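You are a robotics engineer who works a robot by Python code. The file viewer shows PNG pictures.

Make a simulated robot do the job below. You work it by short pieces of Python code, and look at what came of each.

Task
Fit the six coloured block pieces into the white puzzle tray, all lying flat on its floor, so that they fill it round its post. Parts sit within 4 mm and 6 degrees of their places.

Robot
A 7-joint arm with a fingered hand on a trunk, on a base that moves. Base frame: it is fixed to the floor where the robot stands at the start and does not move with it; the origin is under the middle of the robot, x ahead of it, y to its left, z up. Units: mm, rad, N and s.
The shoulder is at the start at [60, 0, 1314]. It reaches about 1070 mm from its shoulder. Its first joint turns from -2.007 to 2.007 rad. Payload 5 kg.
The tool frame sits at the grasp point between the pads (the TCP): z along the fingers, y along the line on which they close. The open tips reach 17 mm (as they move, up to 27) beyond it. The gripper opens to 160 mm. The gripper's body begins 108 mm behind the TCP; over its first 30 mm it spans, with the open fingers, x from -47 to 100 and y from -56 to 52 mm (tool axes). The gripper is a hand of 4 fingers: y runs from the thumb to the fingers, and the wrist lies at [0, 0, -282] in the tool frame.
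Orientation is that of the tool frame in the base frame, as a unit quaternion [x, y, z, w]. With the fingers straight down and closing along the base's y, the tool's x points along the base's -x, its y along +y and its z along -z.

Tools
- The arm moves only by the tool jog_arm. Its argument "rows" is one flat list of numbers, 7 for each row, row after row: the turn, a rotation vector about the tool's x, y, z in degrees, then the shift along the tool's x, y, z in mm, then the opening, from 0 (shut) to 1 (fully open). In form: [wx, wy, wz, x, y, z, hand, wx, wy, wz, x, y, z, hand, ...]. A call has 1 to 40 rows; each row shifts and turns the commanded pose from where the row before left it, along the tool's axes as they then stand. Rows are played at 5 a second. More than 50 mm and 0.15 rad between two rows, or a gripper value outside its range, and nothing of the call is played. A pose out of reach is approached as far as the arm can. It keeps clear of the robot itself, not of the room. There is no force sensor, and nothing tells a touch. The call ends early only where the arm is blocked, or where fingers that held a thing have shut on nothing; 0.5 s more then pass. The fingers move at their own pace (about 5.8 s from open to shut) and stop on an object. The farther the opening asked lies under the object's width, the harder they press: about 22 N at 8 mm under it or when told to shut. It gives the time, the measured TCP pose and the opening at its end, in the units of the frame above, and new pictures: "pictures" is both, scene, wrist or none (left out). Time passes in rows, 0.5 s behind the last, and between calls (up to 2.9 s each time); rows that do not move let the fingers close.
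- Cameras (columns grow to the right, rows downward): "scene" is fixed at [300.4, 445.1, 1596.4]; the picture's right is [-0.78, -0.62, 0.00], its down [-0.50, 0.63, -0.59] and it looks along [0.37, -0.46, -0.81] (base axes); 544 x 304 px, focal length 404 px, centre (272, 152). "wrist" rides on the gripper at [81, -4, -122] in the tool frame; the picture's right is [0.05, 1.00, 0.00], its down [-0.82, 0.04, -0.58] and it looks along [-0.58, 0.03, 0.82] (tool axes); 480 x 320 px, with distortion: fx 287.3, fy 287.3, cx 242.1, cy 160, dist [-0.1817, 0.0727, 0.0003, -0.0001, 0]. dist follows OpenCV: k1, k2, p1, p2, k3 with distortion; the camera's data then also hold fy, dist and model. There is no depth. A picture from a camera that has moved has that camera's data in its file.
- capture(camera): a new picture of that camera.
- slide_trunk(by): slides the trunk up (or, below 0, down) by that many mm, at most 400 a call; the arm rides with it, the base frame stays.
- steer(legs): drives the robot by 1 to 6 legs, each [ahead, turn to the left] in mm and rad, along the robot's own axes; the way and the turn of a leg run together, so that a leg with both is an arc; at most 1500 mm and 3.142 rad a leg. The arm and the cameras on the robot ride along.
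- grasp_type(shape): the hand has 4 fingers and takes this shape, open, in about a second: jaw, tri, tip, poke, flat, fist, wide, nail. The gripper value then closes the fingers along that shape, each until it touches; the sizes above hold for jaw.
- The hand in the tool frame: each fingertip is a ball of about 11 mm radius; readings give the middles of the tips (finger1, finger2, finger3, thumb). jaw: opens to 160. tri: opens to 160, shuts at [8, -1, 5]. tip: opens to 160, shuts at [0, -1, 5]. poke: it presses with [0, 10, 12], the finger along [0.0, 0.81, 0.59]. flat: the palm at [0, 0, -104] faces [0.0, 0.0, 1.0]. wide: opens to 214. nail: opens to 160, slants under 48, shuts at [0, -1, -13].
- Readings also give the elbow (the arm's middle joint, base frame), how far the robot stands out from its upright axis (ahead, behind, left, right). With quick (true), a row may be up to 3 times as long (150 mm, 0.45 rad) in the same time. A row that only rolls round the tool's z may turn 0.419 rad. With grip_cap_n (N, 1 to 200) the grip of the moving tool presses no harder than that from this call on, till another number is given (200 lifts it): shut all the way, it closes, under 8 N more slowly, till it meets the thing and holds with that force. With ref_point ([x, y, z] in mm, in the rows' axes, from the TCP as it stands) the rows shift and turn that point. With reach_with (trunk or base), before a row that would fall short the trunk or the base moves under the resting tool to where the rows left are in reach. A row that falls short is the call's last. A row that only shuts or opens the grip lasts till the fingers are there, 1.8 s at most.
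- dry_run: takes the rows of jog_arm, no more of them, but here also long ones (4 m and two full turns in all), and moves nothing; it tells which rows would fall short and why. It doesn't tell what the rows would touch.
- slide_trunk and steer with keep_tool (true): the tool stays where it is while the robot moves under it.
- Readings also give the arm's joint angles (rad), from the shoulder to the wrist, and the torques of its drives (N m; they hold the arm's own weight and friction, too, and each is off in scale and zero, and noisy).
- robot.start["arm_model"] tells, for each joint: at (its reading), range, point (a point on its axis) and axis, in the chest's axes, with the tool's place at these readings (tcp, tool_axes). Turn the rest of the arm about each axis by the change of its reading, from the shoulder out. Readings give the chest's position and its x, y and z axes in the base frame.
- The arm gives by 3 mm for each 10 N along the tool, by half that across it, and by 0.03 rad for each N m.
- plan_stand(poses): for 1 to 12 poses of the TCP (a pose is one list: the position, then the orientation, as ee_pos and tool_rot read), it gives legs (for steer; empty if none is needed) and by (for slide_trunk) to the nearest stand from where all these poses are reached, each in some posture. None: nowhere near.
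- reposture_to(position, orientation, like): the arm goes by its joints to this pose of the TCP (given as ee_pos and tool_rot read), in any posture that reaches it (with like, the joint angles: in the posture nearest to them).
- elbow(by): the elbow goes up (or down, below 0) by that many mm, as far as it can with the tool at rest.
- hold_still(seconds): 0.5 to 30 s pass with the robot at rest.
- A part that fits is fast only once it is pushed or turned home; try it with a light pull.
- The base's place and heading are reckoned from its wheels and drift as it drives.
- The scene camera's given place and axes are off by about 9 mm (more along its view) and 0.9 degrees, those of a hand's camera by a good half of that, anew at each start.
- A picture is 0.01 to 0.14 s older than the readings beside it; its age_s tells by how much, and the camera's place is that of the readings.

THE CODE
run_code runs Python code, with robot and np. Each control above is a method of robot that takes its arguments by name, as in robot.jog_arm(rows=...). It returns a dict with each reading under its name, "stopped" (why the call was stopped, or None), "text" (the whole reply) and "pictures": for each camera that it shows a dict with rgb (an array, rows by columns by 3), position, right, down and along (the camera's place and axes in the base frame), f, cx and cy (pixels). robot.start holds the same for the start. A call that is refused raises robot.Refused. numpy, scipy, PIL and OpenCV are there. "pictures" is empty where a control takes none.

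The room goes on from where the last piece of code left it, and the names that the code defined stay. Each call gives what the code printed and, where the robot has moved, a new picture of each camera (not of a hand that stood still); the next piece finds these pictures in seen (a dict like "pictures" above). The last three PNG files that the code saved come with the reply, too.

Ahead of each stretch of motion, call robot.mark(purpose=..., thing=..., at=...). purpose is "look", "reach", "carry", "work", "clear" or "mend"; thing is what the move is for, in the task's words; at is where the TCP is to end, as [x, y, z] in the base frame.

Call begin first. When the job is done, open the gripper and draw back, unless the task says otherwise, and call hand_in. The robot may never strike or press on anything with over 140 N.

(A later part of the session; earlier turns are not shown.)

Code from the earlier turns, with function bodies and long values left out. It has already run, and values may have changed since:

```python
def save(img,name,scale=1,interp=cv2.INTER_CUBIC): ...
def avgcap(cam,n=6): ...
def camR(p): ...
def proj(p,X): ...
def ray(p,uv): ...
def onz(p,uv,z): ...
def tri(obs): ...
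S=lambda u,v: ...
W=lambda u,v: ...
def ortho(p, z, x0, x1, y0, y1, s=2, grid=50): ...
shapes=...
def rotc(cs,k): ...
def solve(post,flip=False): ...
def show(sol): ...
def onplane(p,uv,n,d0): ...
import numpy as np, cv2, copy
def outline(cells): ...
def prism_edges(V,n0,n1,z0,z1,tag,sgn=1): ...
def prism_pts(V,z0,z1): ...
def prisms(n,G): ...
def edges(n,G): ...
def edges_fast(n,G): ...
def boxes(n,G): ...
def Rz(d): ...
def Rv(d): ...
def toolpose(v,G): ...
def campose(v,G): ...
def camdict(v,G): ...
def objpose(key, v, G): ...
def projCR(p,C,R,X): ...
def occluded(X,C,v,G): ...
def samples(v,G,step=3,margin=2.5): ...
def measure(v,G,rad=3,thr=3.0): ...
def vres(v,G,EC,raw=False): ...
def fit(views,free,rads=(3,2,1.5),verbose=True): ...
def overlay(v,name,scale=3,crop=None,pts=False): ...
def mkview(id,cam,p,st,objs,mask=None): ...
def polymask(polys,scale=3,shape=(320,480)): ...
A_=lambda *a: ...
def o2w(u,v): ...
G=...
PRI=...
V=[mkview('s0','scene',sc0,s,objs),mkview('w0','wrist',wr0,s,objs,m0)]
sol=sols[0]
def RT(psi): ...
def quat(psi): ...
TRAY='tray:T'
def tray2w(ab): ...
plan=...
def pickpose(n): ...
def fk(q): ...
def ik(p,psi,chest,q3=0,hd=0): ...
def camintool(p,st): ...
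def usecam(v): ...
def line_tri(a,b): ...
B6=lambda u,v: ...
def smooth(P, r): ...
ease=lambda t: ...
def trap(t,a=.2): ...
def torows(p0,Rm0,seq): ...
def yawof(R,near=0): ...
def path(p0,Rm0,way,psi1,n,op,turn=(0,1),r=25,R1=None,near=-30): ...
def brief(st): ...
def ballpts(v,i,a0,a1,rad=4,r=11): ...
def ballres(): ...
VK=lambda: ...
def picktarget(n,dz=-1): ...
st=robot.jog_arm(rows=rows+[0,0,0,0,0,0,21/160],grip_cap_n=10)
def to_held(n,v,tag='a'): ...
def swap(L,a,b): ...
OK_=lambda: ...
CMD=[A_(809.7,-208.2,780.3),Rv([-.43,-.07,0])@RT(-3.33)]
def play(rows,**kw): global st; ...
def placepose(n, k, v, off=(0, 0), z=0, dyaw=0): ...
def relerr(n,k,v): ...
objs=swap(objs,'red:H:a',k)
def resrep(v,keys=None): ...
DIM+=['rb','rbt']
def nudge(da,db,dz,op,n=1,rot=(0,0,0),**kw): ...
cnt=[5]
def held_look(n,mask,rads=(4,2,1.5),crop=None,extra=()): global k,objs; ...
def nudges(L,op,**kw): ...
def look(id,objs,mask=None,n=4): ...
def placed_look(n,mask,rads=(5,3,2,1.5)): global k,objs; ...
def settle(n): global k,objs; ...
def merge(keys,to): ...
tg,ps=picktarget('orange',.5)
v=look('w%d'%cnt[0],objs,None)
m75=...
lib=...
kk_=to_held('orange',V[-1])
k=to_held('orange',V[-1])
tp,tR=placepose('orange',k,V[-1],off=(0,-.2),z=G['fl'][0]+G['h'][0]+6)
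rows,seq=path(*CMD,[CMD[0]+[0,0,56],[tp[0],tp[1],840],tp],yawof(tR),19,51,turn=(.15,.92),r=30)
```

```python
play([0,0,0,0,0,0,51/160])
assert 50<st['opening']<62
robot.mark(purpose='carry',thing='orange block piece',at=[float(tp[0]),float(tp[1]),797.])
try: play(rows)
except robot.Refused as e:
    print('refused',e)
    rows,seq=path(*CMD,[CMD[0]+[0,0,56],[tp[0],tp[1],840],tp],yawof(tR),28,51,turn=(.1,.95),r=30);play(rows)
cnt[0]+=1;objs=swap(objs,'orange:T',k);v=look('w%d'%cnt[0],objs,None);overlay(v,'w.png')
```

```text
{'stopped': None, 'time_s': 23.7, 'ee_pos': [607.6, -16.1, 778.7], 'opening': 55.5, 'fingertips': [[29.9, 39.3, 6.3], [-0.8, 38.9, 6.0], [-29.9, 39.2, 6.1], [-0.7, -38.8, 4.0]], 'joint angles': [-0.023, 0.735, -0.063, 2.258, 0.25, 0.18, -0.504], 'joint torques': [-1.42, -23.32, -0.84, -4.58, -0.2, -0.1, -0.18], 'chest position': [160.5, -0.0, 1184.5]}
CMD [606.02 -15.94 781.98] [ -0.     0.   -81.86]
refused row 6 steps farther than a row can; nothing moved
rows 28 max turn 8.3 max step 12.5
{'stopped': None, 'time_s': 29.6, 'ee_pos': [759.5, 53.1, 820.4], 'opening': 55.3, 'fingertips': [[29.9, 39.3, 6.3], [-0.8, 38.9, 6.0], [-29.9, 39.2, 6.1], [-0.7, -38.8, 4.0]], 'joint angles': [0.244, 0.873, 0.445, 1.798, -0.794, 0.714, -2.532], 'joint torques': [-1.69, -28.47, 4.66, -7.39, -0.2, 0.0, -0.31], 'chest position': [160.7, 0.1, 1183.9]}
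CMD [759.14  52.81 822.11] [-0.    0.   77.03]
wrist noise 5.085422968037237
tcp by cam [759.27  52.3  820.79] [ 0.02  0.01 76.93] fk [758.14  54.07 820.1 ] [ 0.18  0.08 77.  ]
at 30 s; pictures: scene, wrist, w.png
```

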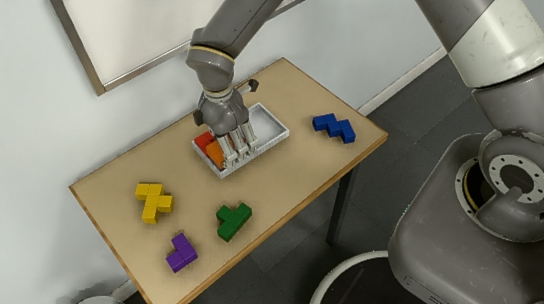

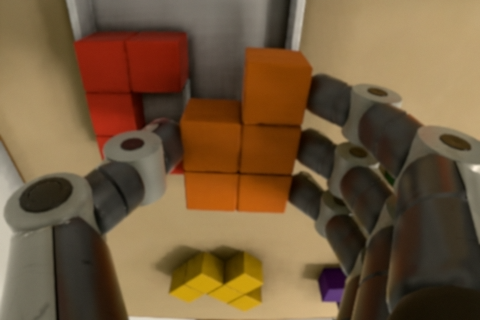

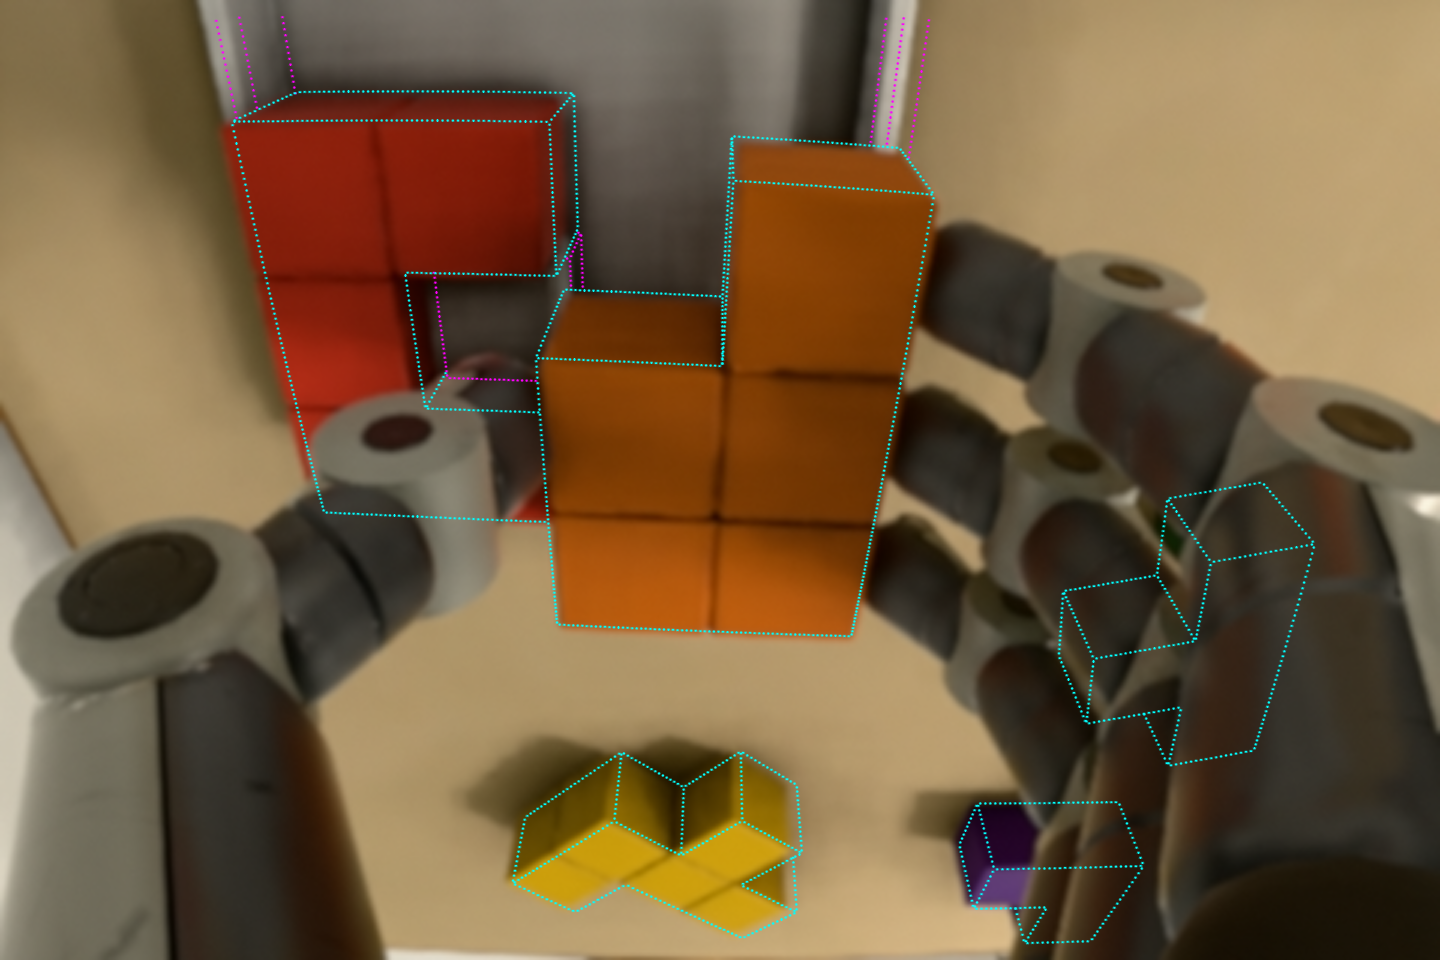

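```python
m56=polymask([[(0,960),(0,590),(70,515),(230,508),(300,478),(298,420),(375,378),(460,340),(520,348),(530,500),(510,590),(440,625),(330,710),(400,960)],[(1005,960),(1025,820),(930,690),(880,610),(905,480),(955,205),(1000,210),(1070,238),(1165,242),(1222,300),(1220,335),(1290,365),(1440,380),(1440,960)]])
V[-1]['mask']=m56;id=V[-1]['id']
G['v_'+id][0]=-2
fit(V[-1:],[k,'v_'+id],(6,4,3),verbose=False)
fit(V,OK_()+DIM+VK(),(3,2,1.5),verbose=DIM+['tray:T',k,'red:F','yellow:T','purple:T']+VK())
relerr('orange',k,V[-1]);resrep(V[-1],['tray','red','orange']);overlay(V[-1],'w.png',5,(55,0,330,225),pts=True)
```

```text
tray:T [ 777.2   -14.57 -102.9 ] +- [0.28 0.27 0.09]
yellow:T [811.56 259.53 -54.3 ] +- [0.62 0.61 0.31]
purple:T [ 658.84  297.45 -103.69] +- [0.71 0.75 0.71]
red:F [-60.29  45.76 270.16] +- [0.17 0.1  0.11]
orange:H:a [ -1.68  13.69 -27.19  -0.38  -0.07  -0.24] +- [0.26 0.19 0.52 0.35 0.37 0.16]
c [29.96] +- [0.03]
h [28.65] +- [0.17]
H [24.12] +- [0.19]
t [4.6] +- [0.1]
pH [22.87] +- [1.56]
zt [752.45] +- [0.53]
sc [-0.    3.65  5.33  0.02 -0.09  0.52] +- [2.76 2.46 2.39 0.15 0.16 0.1 ]
wc [-0.75 -0.83 -1.57  0.25  0.31 -0.16] +- [0.25 0.25 0.45 0.05 0.07 0.07]
g [0.36] +- [0.04]
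e [1.12] +- [0.11]
pg [0.71] +- [0.56]
fl [7.12] +- [0.24]
br [11.11] +- [0.16]
rb [1.17] +- [0.17]
rbt [0.24] +- [0.24]
v_w0 [ 0.3  -1.03  0.91  0.06 -0.08 -0.12] +- [0.8  0.97 0.77 0.12 0.1  0.12]
v_w1 [-0.83 -0.88  0.01 -0.11  0.06 -0.07] +- [0.44 0.43 0.47 0.08 0.08 0.06]
v_w2 [-0.35  0.19 -0.41 -0.02  0.07  0.  ] +- [0.37 0.38 0.37 0.09 0.07 0.06]
v_w3 [ 0.41  0.48 -0.63  0.04  0.04 -0.04] +- [0.38 0.31 0.3  0.09 0.09 0.09]
v_w4 [-0.41  0.53  0.13 -0.02  0.01  0.03] +- [0.46 0.4  0.5  0.1  0.1  0.09]
v_w5 [ 0.8   0.19  0.41  0.04 -0.05  0.04] +- [0.35 0.35 0.34 0.07 0.1  0.06]
v_w6 [ 1.9   1.01 -1.11  0.03 -0.03  0.08] +- [0.34 0.35 0.33 0.06 0.08 0.06]
v_w7 [ 1.27  0.39 -0.17 -0.03 -0.05  0.01] +- [0.34 0.35 0.31 0.06 0.08 0.06]
v_w8 [ 0.9  -0.38 -0.07  0.01 -0.09  0.  ] +- [0.33 0.35 0.3  0.06 0.09 0.06]
v_w9 [ 0.3  -0.99  1.06 -0.08 -0.01 -0.  ] +- [0.33 0.37 0.29 0.07 0.08 0.06]
v_w10 [-1.89  0.13  0.1   0.14  0.   -0.  ] +- [0.36 0.44 0.3  0.07 0.09 0.08]
  w9 wrist {'tra': (54, 0.76), 'ora': (188, 0.19), 'blu': (131, 0.25)}
  w10 wrist {'tra': (52, 0.12), 'yel': (124, 0.24), 'ora': (178, 0.18), 'pur': (22, 0.13), 'red': (138, 0.25)}
orange in tray: da,db,z [-0.12 -3.59 40.93] rot [ 0.23  0.12 -0.44]
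tray:T [(0, 'outtop', 13, 0.12), (6, 'outtop', 9, -0.15), (12, 'intop', 13, -0.03), (18, 'intop', 8, 0.41), (30, 'posttop', 8, 0.17), (33, 'posttop', 1, 0.84)]
orange:H:a [(3, 'ptop', 19, 0.01), (4, 'pbot', 16, -0.05), (6, 'ptop', 25, 0.05), (8, 'pver', 5, -0.19), (9, 'ptop', 30, -0.01), (12, 'ptop', 47, -0.05), (15, 'ptop', 17, 0.18), (16, 'pbot', 16, -0.03), (17, 'pver', 3, -0.45)]
red:F [(0, 'ptop', 2, 0.23), (9, 'ptop', 8, 0.03), (12, 'ptop', 14, -0.21), (15, 'ptop', 13, -0.17), (16, 'pbot', 12, -0.3), (18, 'ptop', 26, -0.72), (19, 'pbot', 26, -0.22), (21, 'ptop', 33, -0.06), (23, 'pver', 4, -0.02)]
at 30 s; pictures: w.png
```

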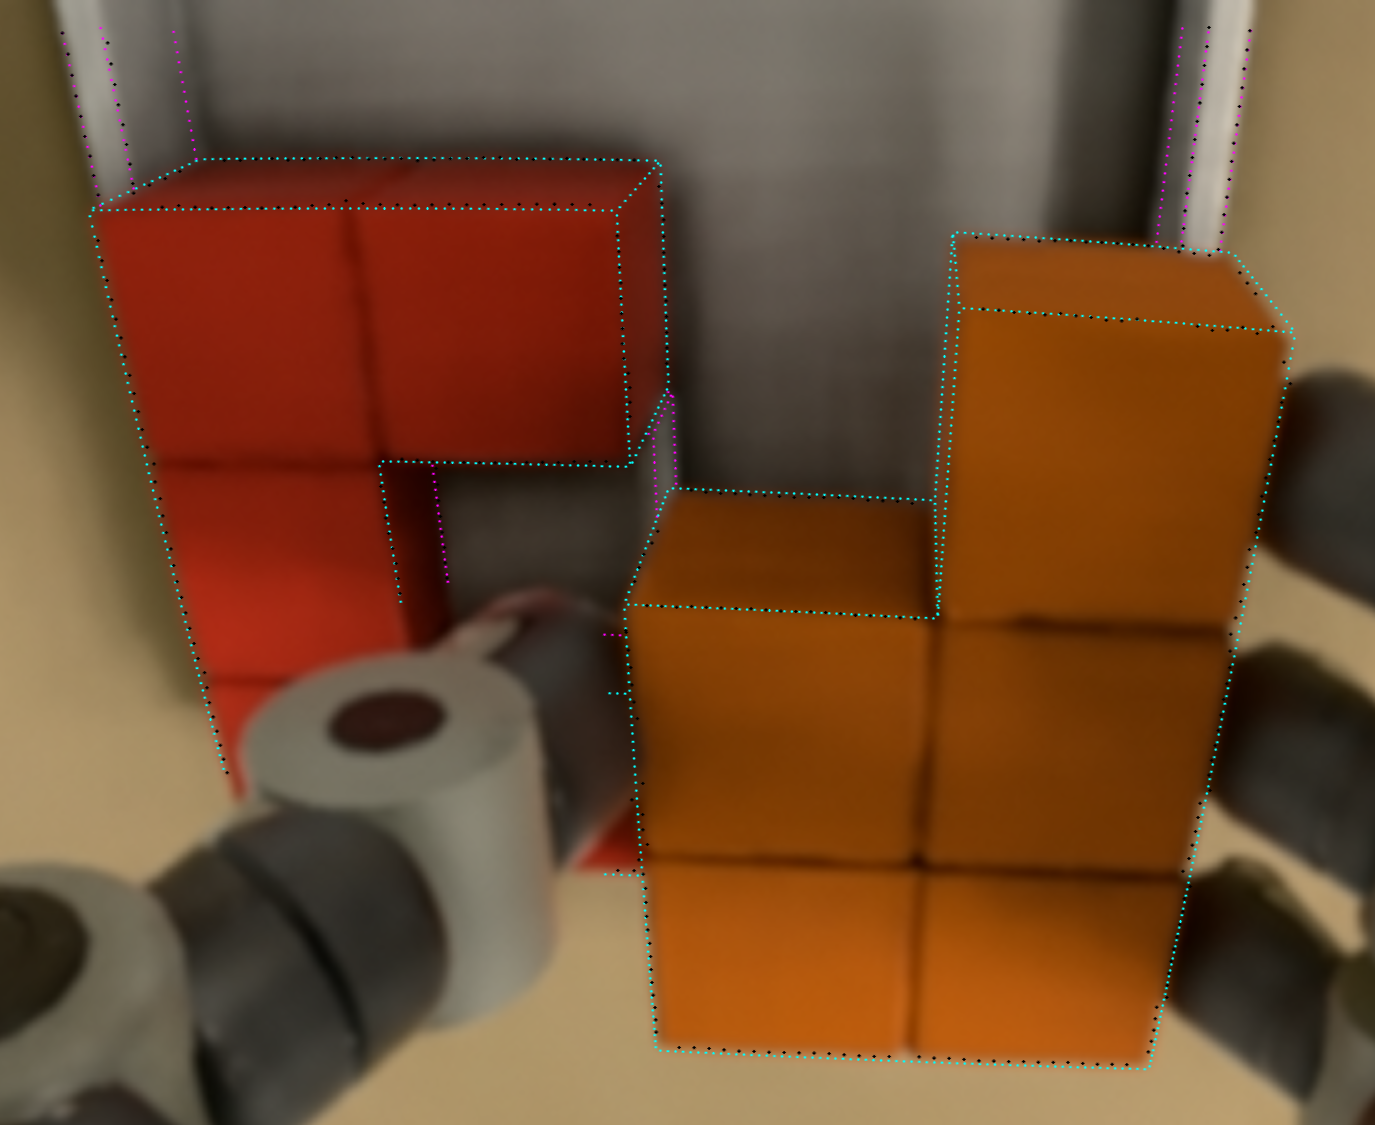

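```python
def held_look(n,mask,rads=(4,2,1.5),crop=None,extra=(),new=False):
    global k,objs
    cnt[0]+=1;id='w%d'%cnt[0];old=G[k].copy();prev=V[-1]
    k2=n+':H:'+id;G[k2]=old.copy()
    v=look(id,swap(objs,k,k2),mask);G['v_'+id][:3]=G['v_'+prev['id']][:3]
    fit([v],[k2,'v_'+id]+list(extra),rads);print('change in hand',G[k2]-old);r=relerr(n,k2,v)
    if new or np.abs(G[k2]-old).max()>.8: objs=swap(objs,k,k2);k=k2
    else: v['objs']=list(objs);v['m'][k]=v['m'].pop(k2);del G[k2];r=relerr(n,k,v)
    print('tcp',toolpose(v,G)[0]);overlay(v,'w.png',3 if crop is None else 5,crop);return r
nudges([(0,1.2,-3,0,0,.15),(0,1.4,-6,0,0,.15),(0,.5,-4.5)],51)
held_look('orange',m56,crop=(45,0,330,235))
```

```text
{'stopped': None, 'time_s': 30.6, 'ee_pos': [761.4, 51.9, 807.3], 'opening': 55.3, 'fingertips': [[29.9, 39.3, 6.3], [-0.8, 38.9, 6.0], [-29.9, 39.2, 6.1], [-0.7, -38.8, 4.0]], 'joint angles': [0.237, 0.902, 0.435, 1.78, -0.805, 0.7, -2.531], 'joint torques': [-1.5, -29.28, 4.41, -7.42, -0.22, 0.1, -0.23], 'chest position': [160.7, -0.0, 1183.9]}
CMD [762.16  52.12 808.61] [-0.    0.   77.33]
wrist noise 2.9871302276079033
tcp by cam [761.68  52.38 807.46] [ 0.16 -0.03 77.45] fk [761.76  53.07 807.74] [ 0.09  0.09 77.56]
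orange:H:w11 [ -1.86  13.72 -27.05  -0.36  -0.16  -0.2 ] +- [0.13 0.13 0.24 0.35 0.38 0.13]
v_w11 [-2.11  0.37 -0.61  0.08  0.07 -0.04] +- [0.09 0.09 0.11 0.03 0.08 0.03]
  w11 wrist {'tra': (50, 0.18), 'yel': (114, 0.26), 'ora': (162, 0.15), 'pur': (21, 0.2), 'red': (147, 0.26)}
change in hand [-0.19  0.03  0.14  0.03 -0.09  0.05]
orange in tray: da,db,z [ 0.11 -1.16 27.43] rot [0.17 0.18 0.12]
orange in tray: da,db,z [-0.08 -1.13 27.3 ] rot [0.19 0.09 0.07]
tcp [759.51  52.82 806.89]
at 31 s; pictures: scene, wrist, w.png
```

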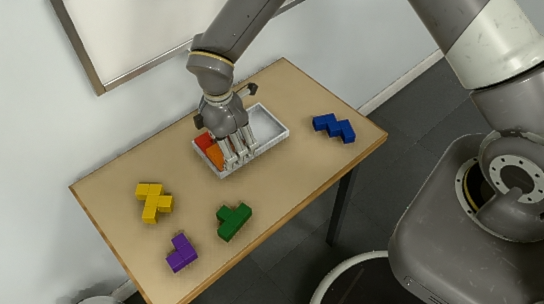

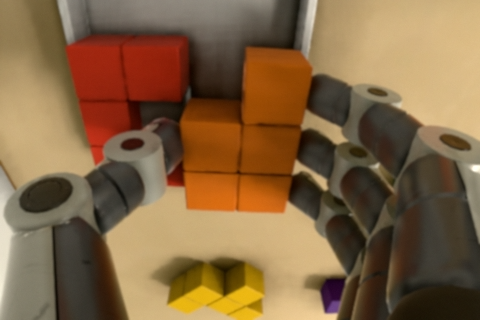

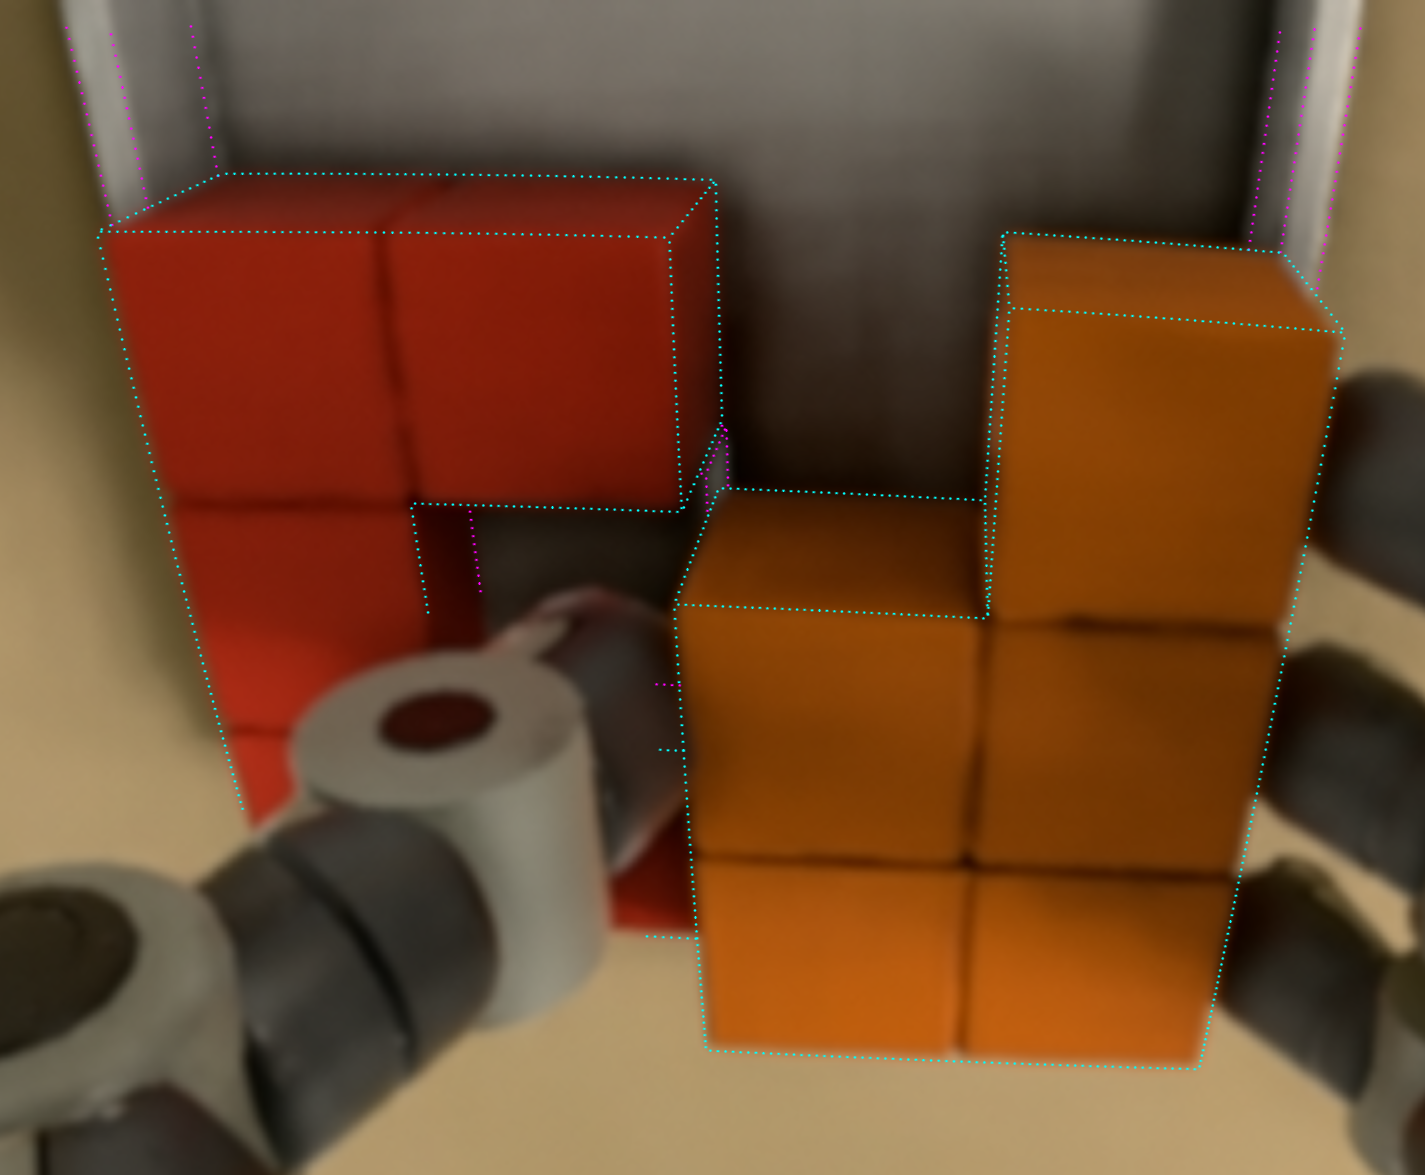

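```python
nudges([(0,.7,-1.5),(0,0,-3.5),(-.4,-.2,-3.3),(-.4,-.3,-1.7)],51)
held_look('orange',m56,crop=(45,0,330,235))
```

```text
{'stopped': None, 'time_s': 31.7, 'ee_pos': [763.8, 53.6, 796.5], 'opening': 55.3, 'fingertips': [[29.9, 39.3, 6.3], [-0.8, 38.9, 6.0], [-29.9, 39.2, 6.1], [-0.7, -38.8, 4.0]], 'joint angles': [0.227, 0.925, 0.422, 1.77, -0.812, 0.682, -2.515], 'joint torques': [-1.77, -29.09, 4.31, -7.21, -0.16, 0.01, -0.27], 'chest position': [160.5, -0.0, 1183.9]}
CMD [762.53  52.86 798.61] [-0.    0.   77.33]
wrist noise 3.9098548257315224
tcp by cam [764.15  53.19 796.88] [-0.    0.01 77.41] fk [762.7   52.73 796.35] [-0.01  0.15 77.43]
orange:H:w12 [ -1.82  13.71 -27.12  -0.41  -0.18  -0.22] +- [0.23 0.15 0.43 0.4  0.71 0.22]
v_w12 [-2.21  0.18 -0.23  0.06  0.06 -0.05] +- [0.08 0.08 0.11 0.05 0.09 0.03]
  w12 wrist {'tra': (50, 0.27), 'yel': (92, 0.32), 'ora': (137, 0.17), 'pur': (14, 0.25), 'red': (151, 0.28)}
change in hand [-0.15  0.02  0.07 -0.02 -0.11  0.03]
orange in tray: da,db,z [-0.86  0.57 16.79] rot [0.34 0.17 0.03]
orange in tray: da,db,z [-1.    0.59 16.73] rot [0.32 0.07 0.  ]
tcp [761.34  53.35 796.35]
at 32 s; pictures: scene, wrist, w.png
```

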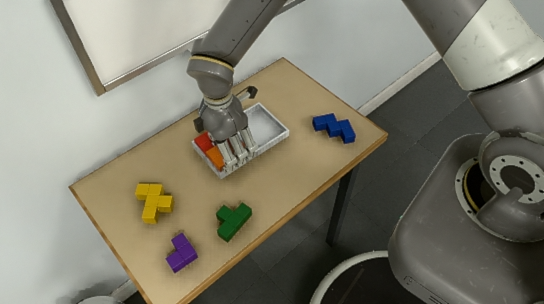

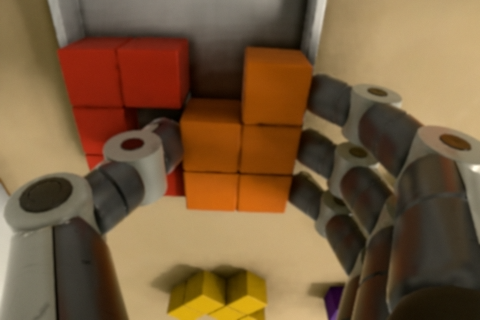

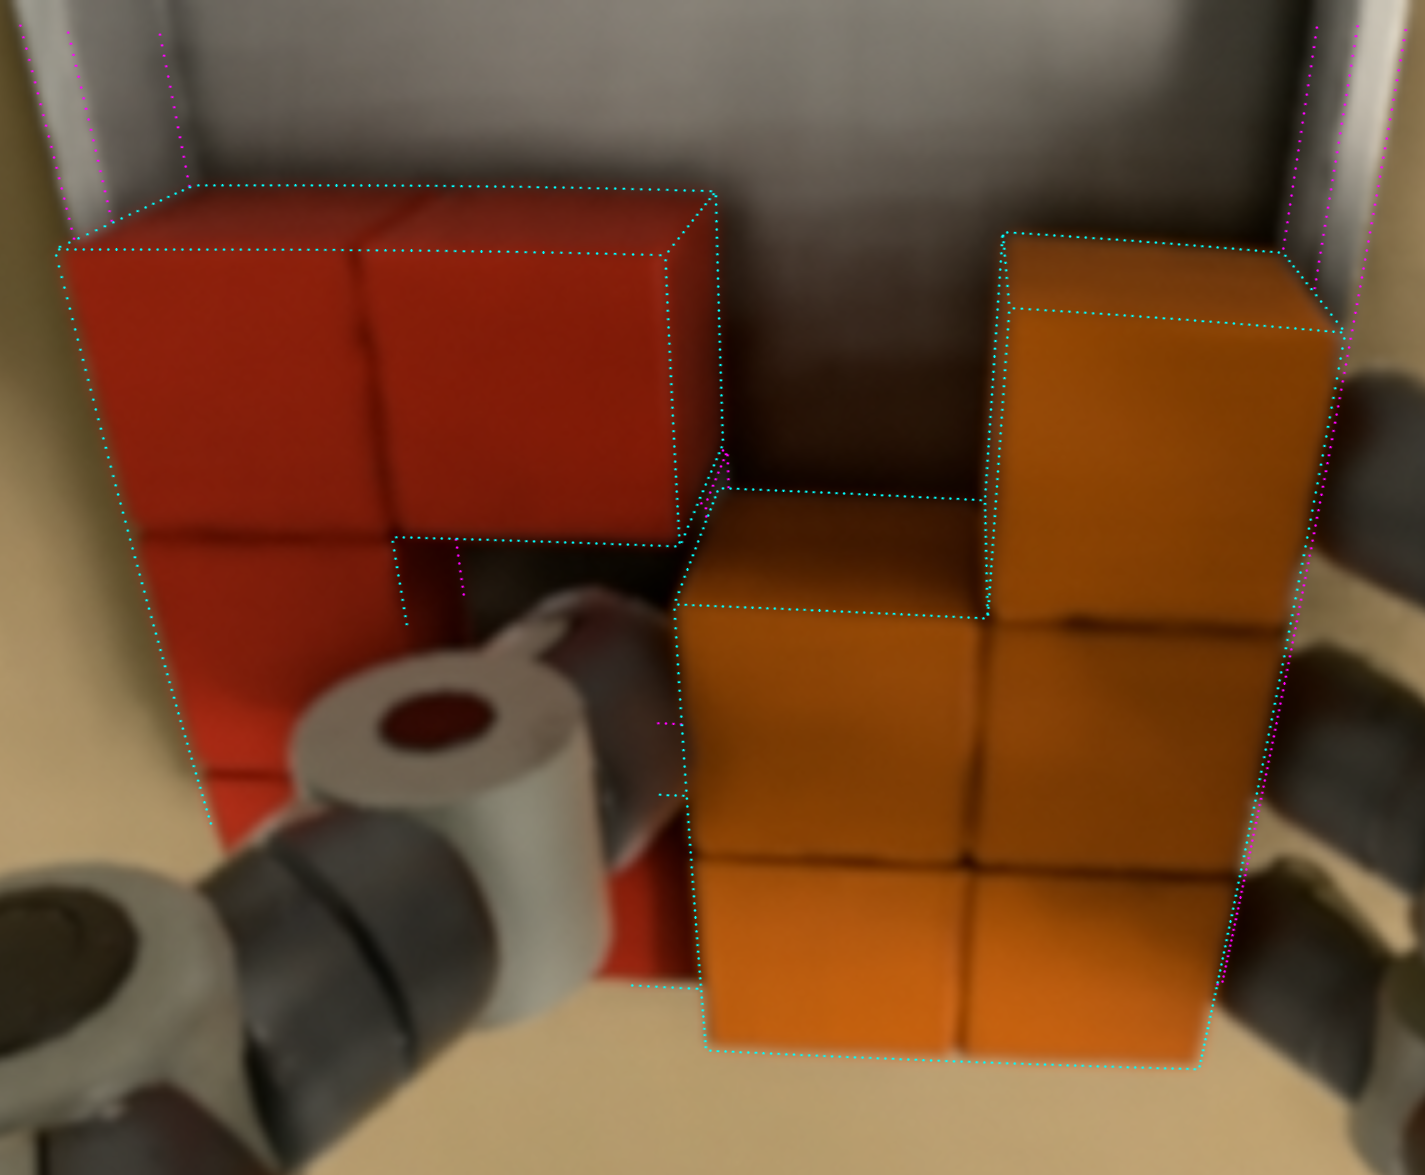

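```python
robot.mark(purpose='clear',thing='orange block piece',at=[761,53,797])
q=CMD[0]+Rz(G[TRAY][2])@A_(0,-1.2,0)
play(torows(*CMD,[(q,CMD[1],51),(q,CMD[1],66)]))
placed_look('orange',m56|m75)
```

```text
{'stopped': None, 'time_s': 33.0, 'ee_pos': [761.0, 52.9, 794.8], 'opening': 64.3, 'fingertips': [[30.6, 42.5, 5.8], [0.1, 43.7, 6.2], [-29.9, 43.3, 6.6], [0.0, -44.9, 3.4]], 'joint angles': [0.227, 0.923, 0.422, 1.775, -0.812, 0.679, -2.513], 'joint torques': [-1.75, -27.78, 4.3, -7.53, -0.14, 0.17, -0.36], 'chest position': [160.5, -0.0, 1183.9]}
CMD [761.36  53.13 798.61] [-0.    0.   77.33]
wrist noise 4.055126821138056
tcp by cam [761.13  53.24 796.96] [ 0.08 -0.04 77.4 ] fk [761.1   53.13 796.28] [ 0.02  0.13 77.5 ]
orange:X:w13 [-59.94 -45.49   7.46   0.13  -0.37 179.68] +- [0.18 0.18 0.28 0.43 0.38 0.2 ]
v_w13 [-1.76  0.72 -0.17  0.04  0.05 -0.04] +- [0.08 0.08 0.11 0.05 0.09 0.03]
  w13 wrist {'tra': (50, 0.22), 'yel': (94, 0.3), 'ora': (152, 0.13), 'pur': (13, 0.21), 'red': (146, 0.35)}
orange in tray: da,db,z [-0.03 -0.56  7.46] rot [ 0.14 -0.36 -0.32]
at 33 s; pictures: scene, wrist, w.png
```

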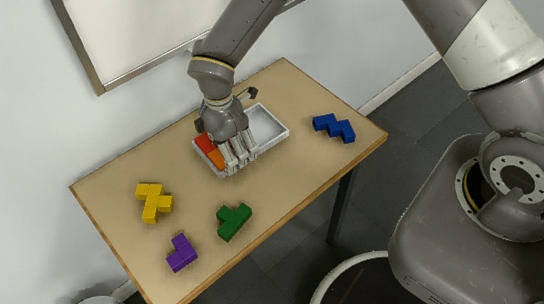

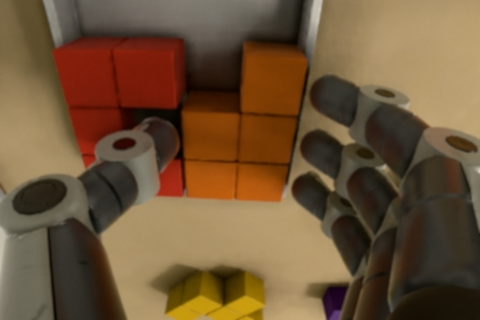

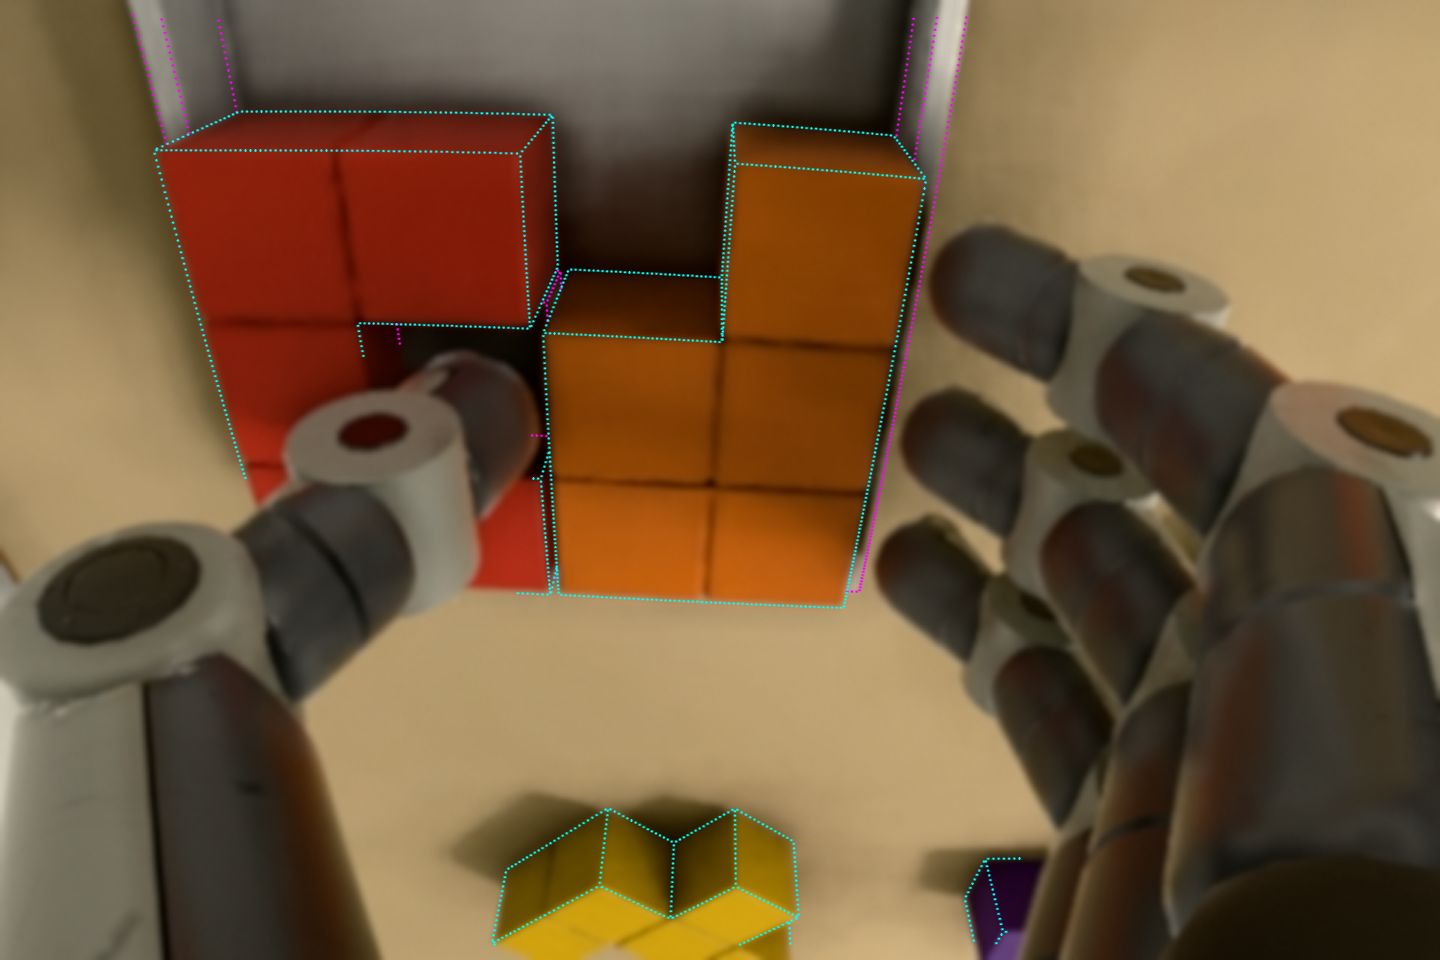

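```python
settle('orange')
fit(V,OK_()+DIM+VK(),(1.5,),verbose=DIM+['tray:T','orange:F','red:F','yellow:T','purple:T'])
plan['purple']=((5.78,.5),90,2)
tg,ps=picktarget('purple',0);print(tg,ps)
robot.mark(purpose='reach',thing='purple block piece',at=[float(x) for x in tg])
rows,seq=path(*CMD,[CMD[0]+[0,0,32],CMD[0]+[-12,26,44]],77.3,5,66,r=15,near=77)
play(rows)
st=robot.grasp_type(shape='tip');print(st['text'])
```

```text
tray:T [ 777.85  -14.68 -102.97] +- [0.23 0.23 0.08]
yellow:T [812.8  259.9  -54.31] +- [0.47 0.47 0.2 ]
purple:T [ 659.84  297.84 -103.72] +- [0.54 0.65 0.66]
red:F [-60.31  45.68 270.18] +- [0.15 0.08 0.08]
orange:F [-60.2  -45.51 179.69] +- [0.2  0.12 0.17]
c [29.95] +- [0.03]
h [28.84] +- [0.15]
H [24.19] +- [0.18]
t [4.49] +- [0.08]
pH [22.91] +- [1.54]
zt [752.28] +- [0.5]
sc [ 0.23  3.84  6.4  -0.01 -0.11  0.59] +- [2.65 2.38 2.23 0.14 0.16 0.09]
wc [-0.74 -0.68 -1.34  0.2   0.3  -0.07] +- [0.22 0.23 0.43 0.04 0.07 0.07]
g [0.34] +- [0.04]
e [1.11] +- [0.1]
pg [0.75] +- [0.55]
fl [7.23] +- [0.19]
br [11.09] +- [0.16]
rb [1.2] +- [0.16]
rbt [-0.09] +- [0.22]
  w12 wrist {'tra': (50, 0.23), 'yel': (92, 0.27), 'ora': (136, 0.14), 'pur': (14, 0.18), 'red': (151, 0.2)}
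  w13 wrist {'tra': (50, 0.22), 'yel': (94, 0.23), 'ora': (153, 0.14), 'pur': (13, 0.11), 'red': (146, 0.26)}
[674.79 300.98 781.12] 76.27739783605051
rows 5 max turn 0.0 max step 17.8
{'stopped': None, 'time_s': 34.4, 'ee_pos': [749.6, 79.0, 840.1], 'opening': 65.3, 'fingertips': [[30.6, 42.5, 5.8], [0.1, 43.7, 6.2], [-29.9, 43.3, 6.6], [0.0, -44.9, 3.4]], 'joint angles': [0.215, 0.824, 0.468, 1.831, -0.787, 0.735, -2.499], 'joint torques': [-1.27, -27.27, 4.99, -7.79, -0.06, 0.2, -0.33], 'chest position': [160.6, -0.0, 1183.9]}
CMD [749.36  79.13 842.61] [-0.   0.  77.3]
time_s: 35.3
ee_pos: [749.3, 78.8, 840.3]
tool_rot: [-0.625, 0.781, 0.0, -0.001]
opening: 160.0
shape: tip
fingertips: [[29.6, 122.7, -12.6], [0.0, 88.6, 6.5], [-30.2, 121.5, -12.2], [0.4, -90.7, 4.9]]
joint angles: [0.216, 0.824, 0.468, 1.833, -0.787, 0.735, -2.501]
joint torques: [-1.19, -26.49, 4.45, -7.73, -0.28, 0.14, -0.25]
elbow: [527.1, -50.8, 1421.7]
trunk travel left (down, up): [-793.0, 197.0]
robot x, y, heading: [157.5, 2.3, -0.009]
stands out: [696.0, 302.0, 345.0, 345.0]
chest position: [160.5, -0.0, 1183.9]
chest axes: [[1.0, -0.0055, -0.0001], [0.0055, 1.0, -0.0001], [0.0001, 0.0001, 1.0]]
at 35 s; pictures: scene, wrist
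```

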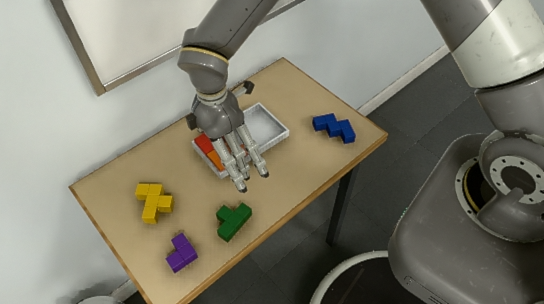

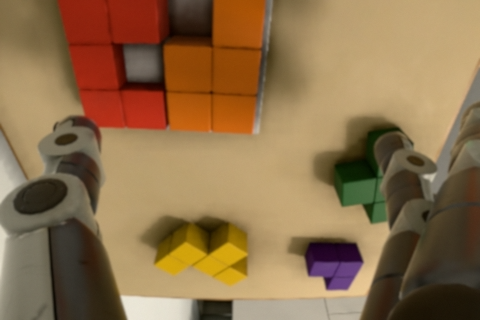

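```python
mt160=polymask([[(0,560),(60,520),(100,400),(170,335),(270,335),(320,400),(325,520),(300,650),(390,960),(0,960)],[(1050,960),(1140,640),(1135,540),(1100,440),(1140,380),(1230,380),(1320,450),(1390,300),(1440,290),(1440,960)]])
def newview(mask):
    cnt[0]+=1;return look('w%d'%cnt[0],objs,mask)
v=newview(mt160);G['v_'+v['id']][0]=-1.5
fit([v],['v_'+v['id']],(5,3),verbose=False)
fit(V,OK_()+DIM+VK(),(3,1.5,),verbose=DIM+['tray:T','orange:F','red:F','yellow:T','purple:T','green:T','v_'+v['id']])
tg,ps=picktarget('purple',1.0);tg[0]+=1;print(tg,ps)
rows,seq=path(*CMD,[[tg[0],tg[1],836],tg],ps,17,76,r=45,near=77)
print(robot.dry_run(rows=rows)['text'])
play(rows)
v=newview(None);overlay(v,'w.png')
```

```text
wrist noise 6.085103884611742
tcp by cam [748.59  80.69 840.97] [ 0.17 -0.04 77.43] fk [747.42  78.95 840.44] [ 0.17  0.15 77.44]
tray:T [ 777.92  -14.63 -102.98] +- [0.22 0.22 0.08]
yellow:T [813.02 259.95 -54.33] +- [0.44 0.43 0.18]
green:T [629.66 178.27 -88.71] +- [0.44 0.44 0.39]
purple:T [ 660.18  298.22 -103.74] +- [0.5  0.56 0.44]
red:F [-60.29  45.72 270.16] +- [0.12 0.07 0.07]
orange:F [-60.26 -45.41 179.72] +- [0.15 0.09 0.14]
c [29.95] +- [0.02]
h [28.87] +- [0.14]
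H [24.23] +- [0.17]
t [4.53] +- [0.08]
pH [23.5] +- [1.47]
zt [752.25] +- [0.5]
sc [ 1.03  4.17  6.99 -0.03 -0.07  0.6 ] +- [2.47 2.11 2.11 0.13 0.14 0.09]
wc [-0.67 -0.63 -1.37  0.19  0.29 -0.05] +- [0.21 0.22 0.42 0.04 0.06 0.06]
g [0.31] +- [0.03]
e [1.13] +- [0.09]
pg [0.8] +- [0.56]
fl [7.29] +- [0.17]
br [11.07] +- [0.16]
rb [1.32] +- [0.15]
rbt [-0.] +- [0.21]
v_w14 [-0.82 -0.3   0.06  0.16 -0.08  0.01] +- [0.27 0.28 0.25 0.05 0.07 0.05]
  w13 wrist {'tra': (50, 0.23), 'yel': (95, 0.26), 'ora': (154, 0.15), 'pur': (13, 0.17), 'red': (146, 0.26)}
  w14 wrist {'tra': (63, 0.13), 'yel': (124, 0.2), 'ora': (97, 0.16), 'gre': (63, 0.27), 'pur': (68, 0.24), 'red': (109, 0.15)}
[676.12 301.35 782.11] 76.2606868328989
rows 17 max turn 0.1 max step 25.1
every row is in reach
fingertips at the last pose, as now bent (base frame): [[551.0, 301.0, 791.0], [590.0, 323.0, 772.0], [566.0, 359.0, 791.0], [765.0, 280.0, 775.0]]
{'stopped': None, 'time_s': 39.0, 'ee_pos': [675.6, 303.0, 778.5], 'opening': 76.3, 'fingertips': [[30.2, 123.8, -15.1], [-0.2, 47.4, 5.8], [-30.3, 124.7, -15.0], [-0.5, -52.0, 3.1]], 'joint angles': [-0.286, 0.958, 0.393, 1.752, -0.803, 0.649, -1.997], 'joint torques': [-1.34, -29.37, 4.17, -7.06, -0.24, 0.07, -0.24], 'chest position': [160.6, 0.2, 1184.4]}
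CMD [676.12 301.35 782.11] [-0.    0.   76.26]
wrist noise 1.244243409886128
tcp by cam [675.6  304.3  778.41] [-0.13 -0.01 76.28] fk [675.71 303.34 779.27] [-0.19 -0.   76.35]
at 39 s; pictures: scene, wrist, w.png
```

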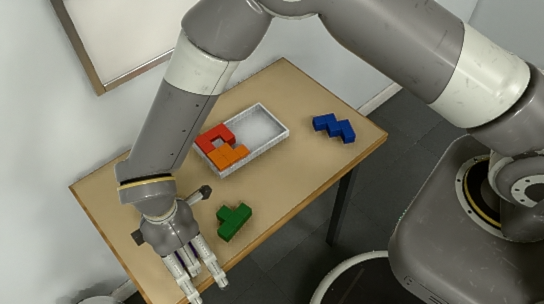

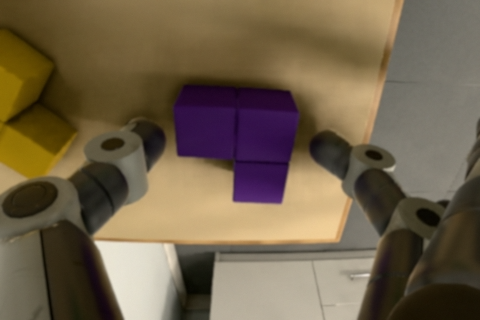

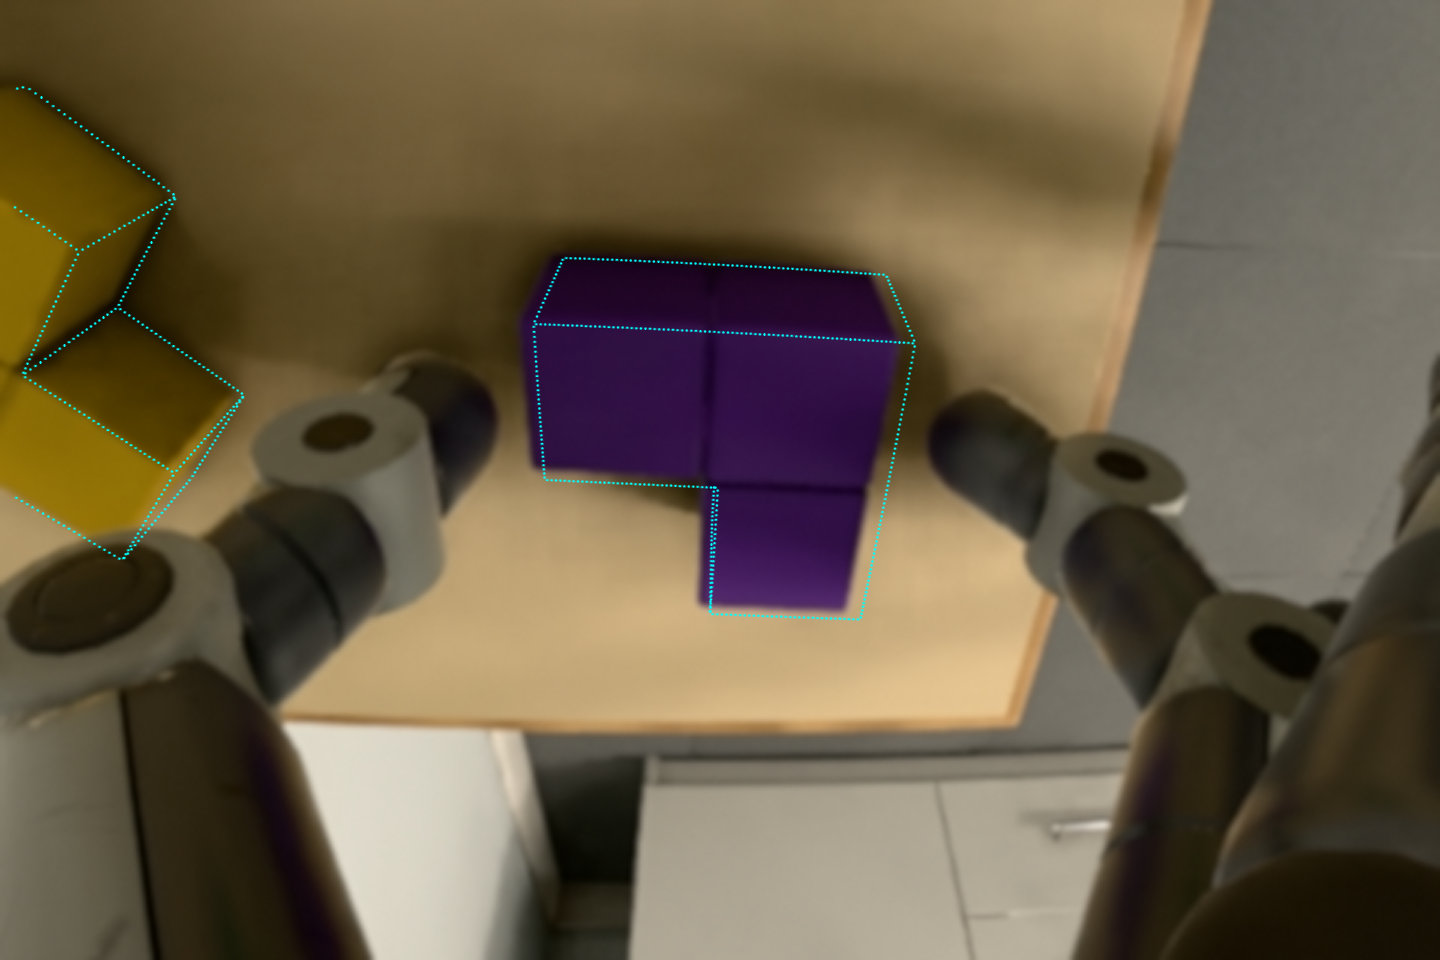

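```python
mt76=polymask([[(0,960),(0,545),(70,512),(200,510),(243,475),(240,425),(320,378),(410,342),(480,350),(512,420),(495,480),(458,520),(455,590),(385,625),(290,710),(390,960)],[(1060,960),(1125,710),(1015,580),(1010,535),(912,455),(935,385),(1000,375),(1070,420),(1150,425),(1205,490),(1235,580),(1330,585),(1410,360),(1440,340),(1440,960)]])
V[-1]['mask']=mt76
def pregrasp(n):
    v=V[-1];fit([v],['v_'+v['id'],n+':T'],(8,5,3),verbose=False)
    fit(V,OK_()+DIM+VK(),(2,1.5,),verbose=['wc','h','g','zt',n+':T','v_'+v['id']])
    kk_=to_held(n,v);q=G[kk_];del G[kk_];oa,ob,kk,_=sol[n][1]
    loc=Rz(90*kk)@Rz(-q[5])@(A_(0,-1.5,0)-q[:3]);print('in hand',q,'pinch centre in tray cells',loc[:2]/30+[oa,ob],'top over TCP',q[2]+G['h'][0])
pregrasp('purple');overlay(V[-1],'w.png')
```

```text
purple:T [ 661.08  297.59 -104.15] +- [0.4  0.41 0.17]
h [28.88] +- [0.14]
zt [752.31] +- [0.49]
wc [-0.68 -0.32 -1.33  0.18  0.19 -0.02] +- [0.21 0.2  0.42 0.04 0.06 0.06]
g [0.31] +- [0.03]
v_w15 [-1.34  0.59  0.71 -0.02 -0.04 -0.  ] +- [0.41 0.4  0.25 0.09 0.08 0.08]
  w14 wrist {'tra': (63, 0.13), 'yel': (124, 0.24), 'ora': (94, 0.15), 'gre': (65, 0.22), 'pur': (68, 0.29), 'red': (108, 0.17)}
  w15 wrist {'yel': (86, 0.26), 'pur': (163, 0.15)}
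in hand [ -9.47  11.38 -27.09   0.     0.   179.53] pinch centre in tray cells [5.68 0.43] top over TCP 1.7861290412744673
at 39 s; pictures: w.png
```

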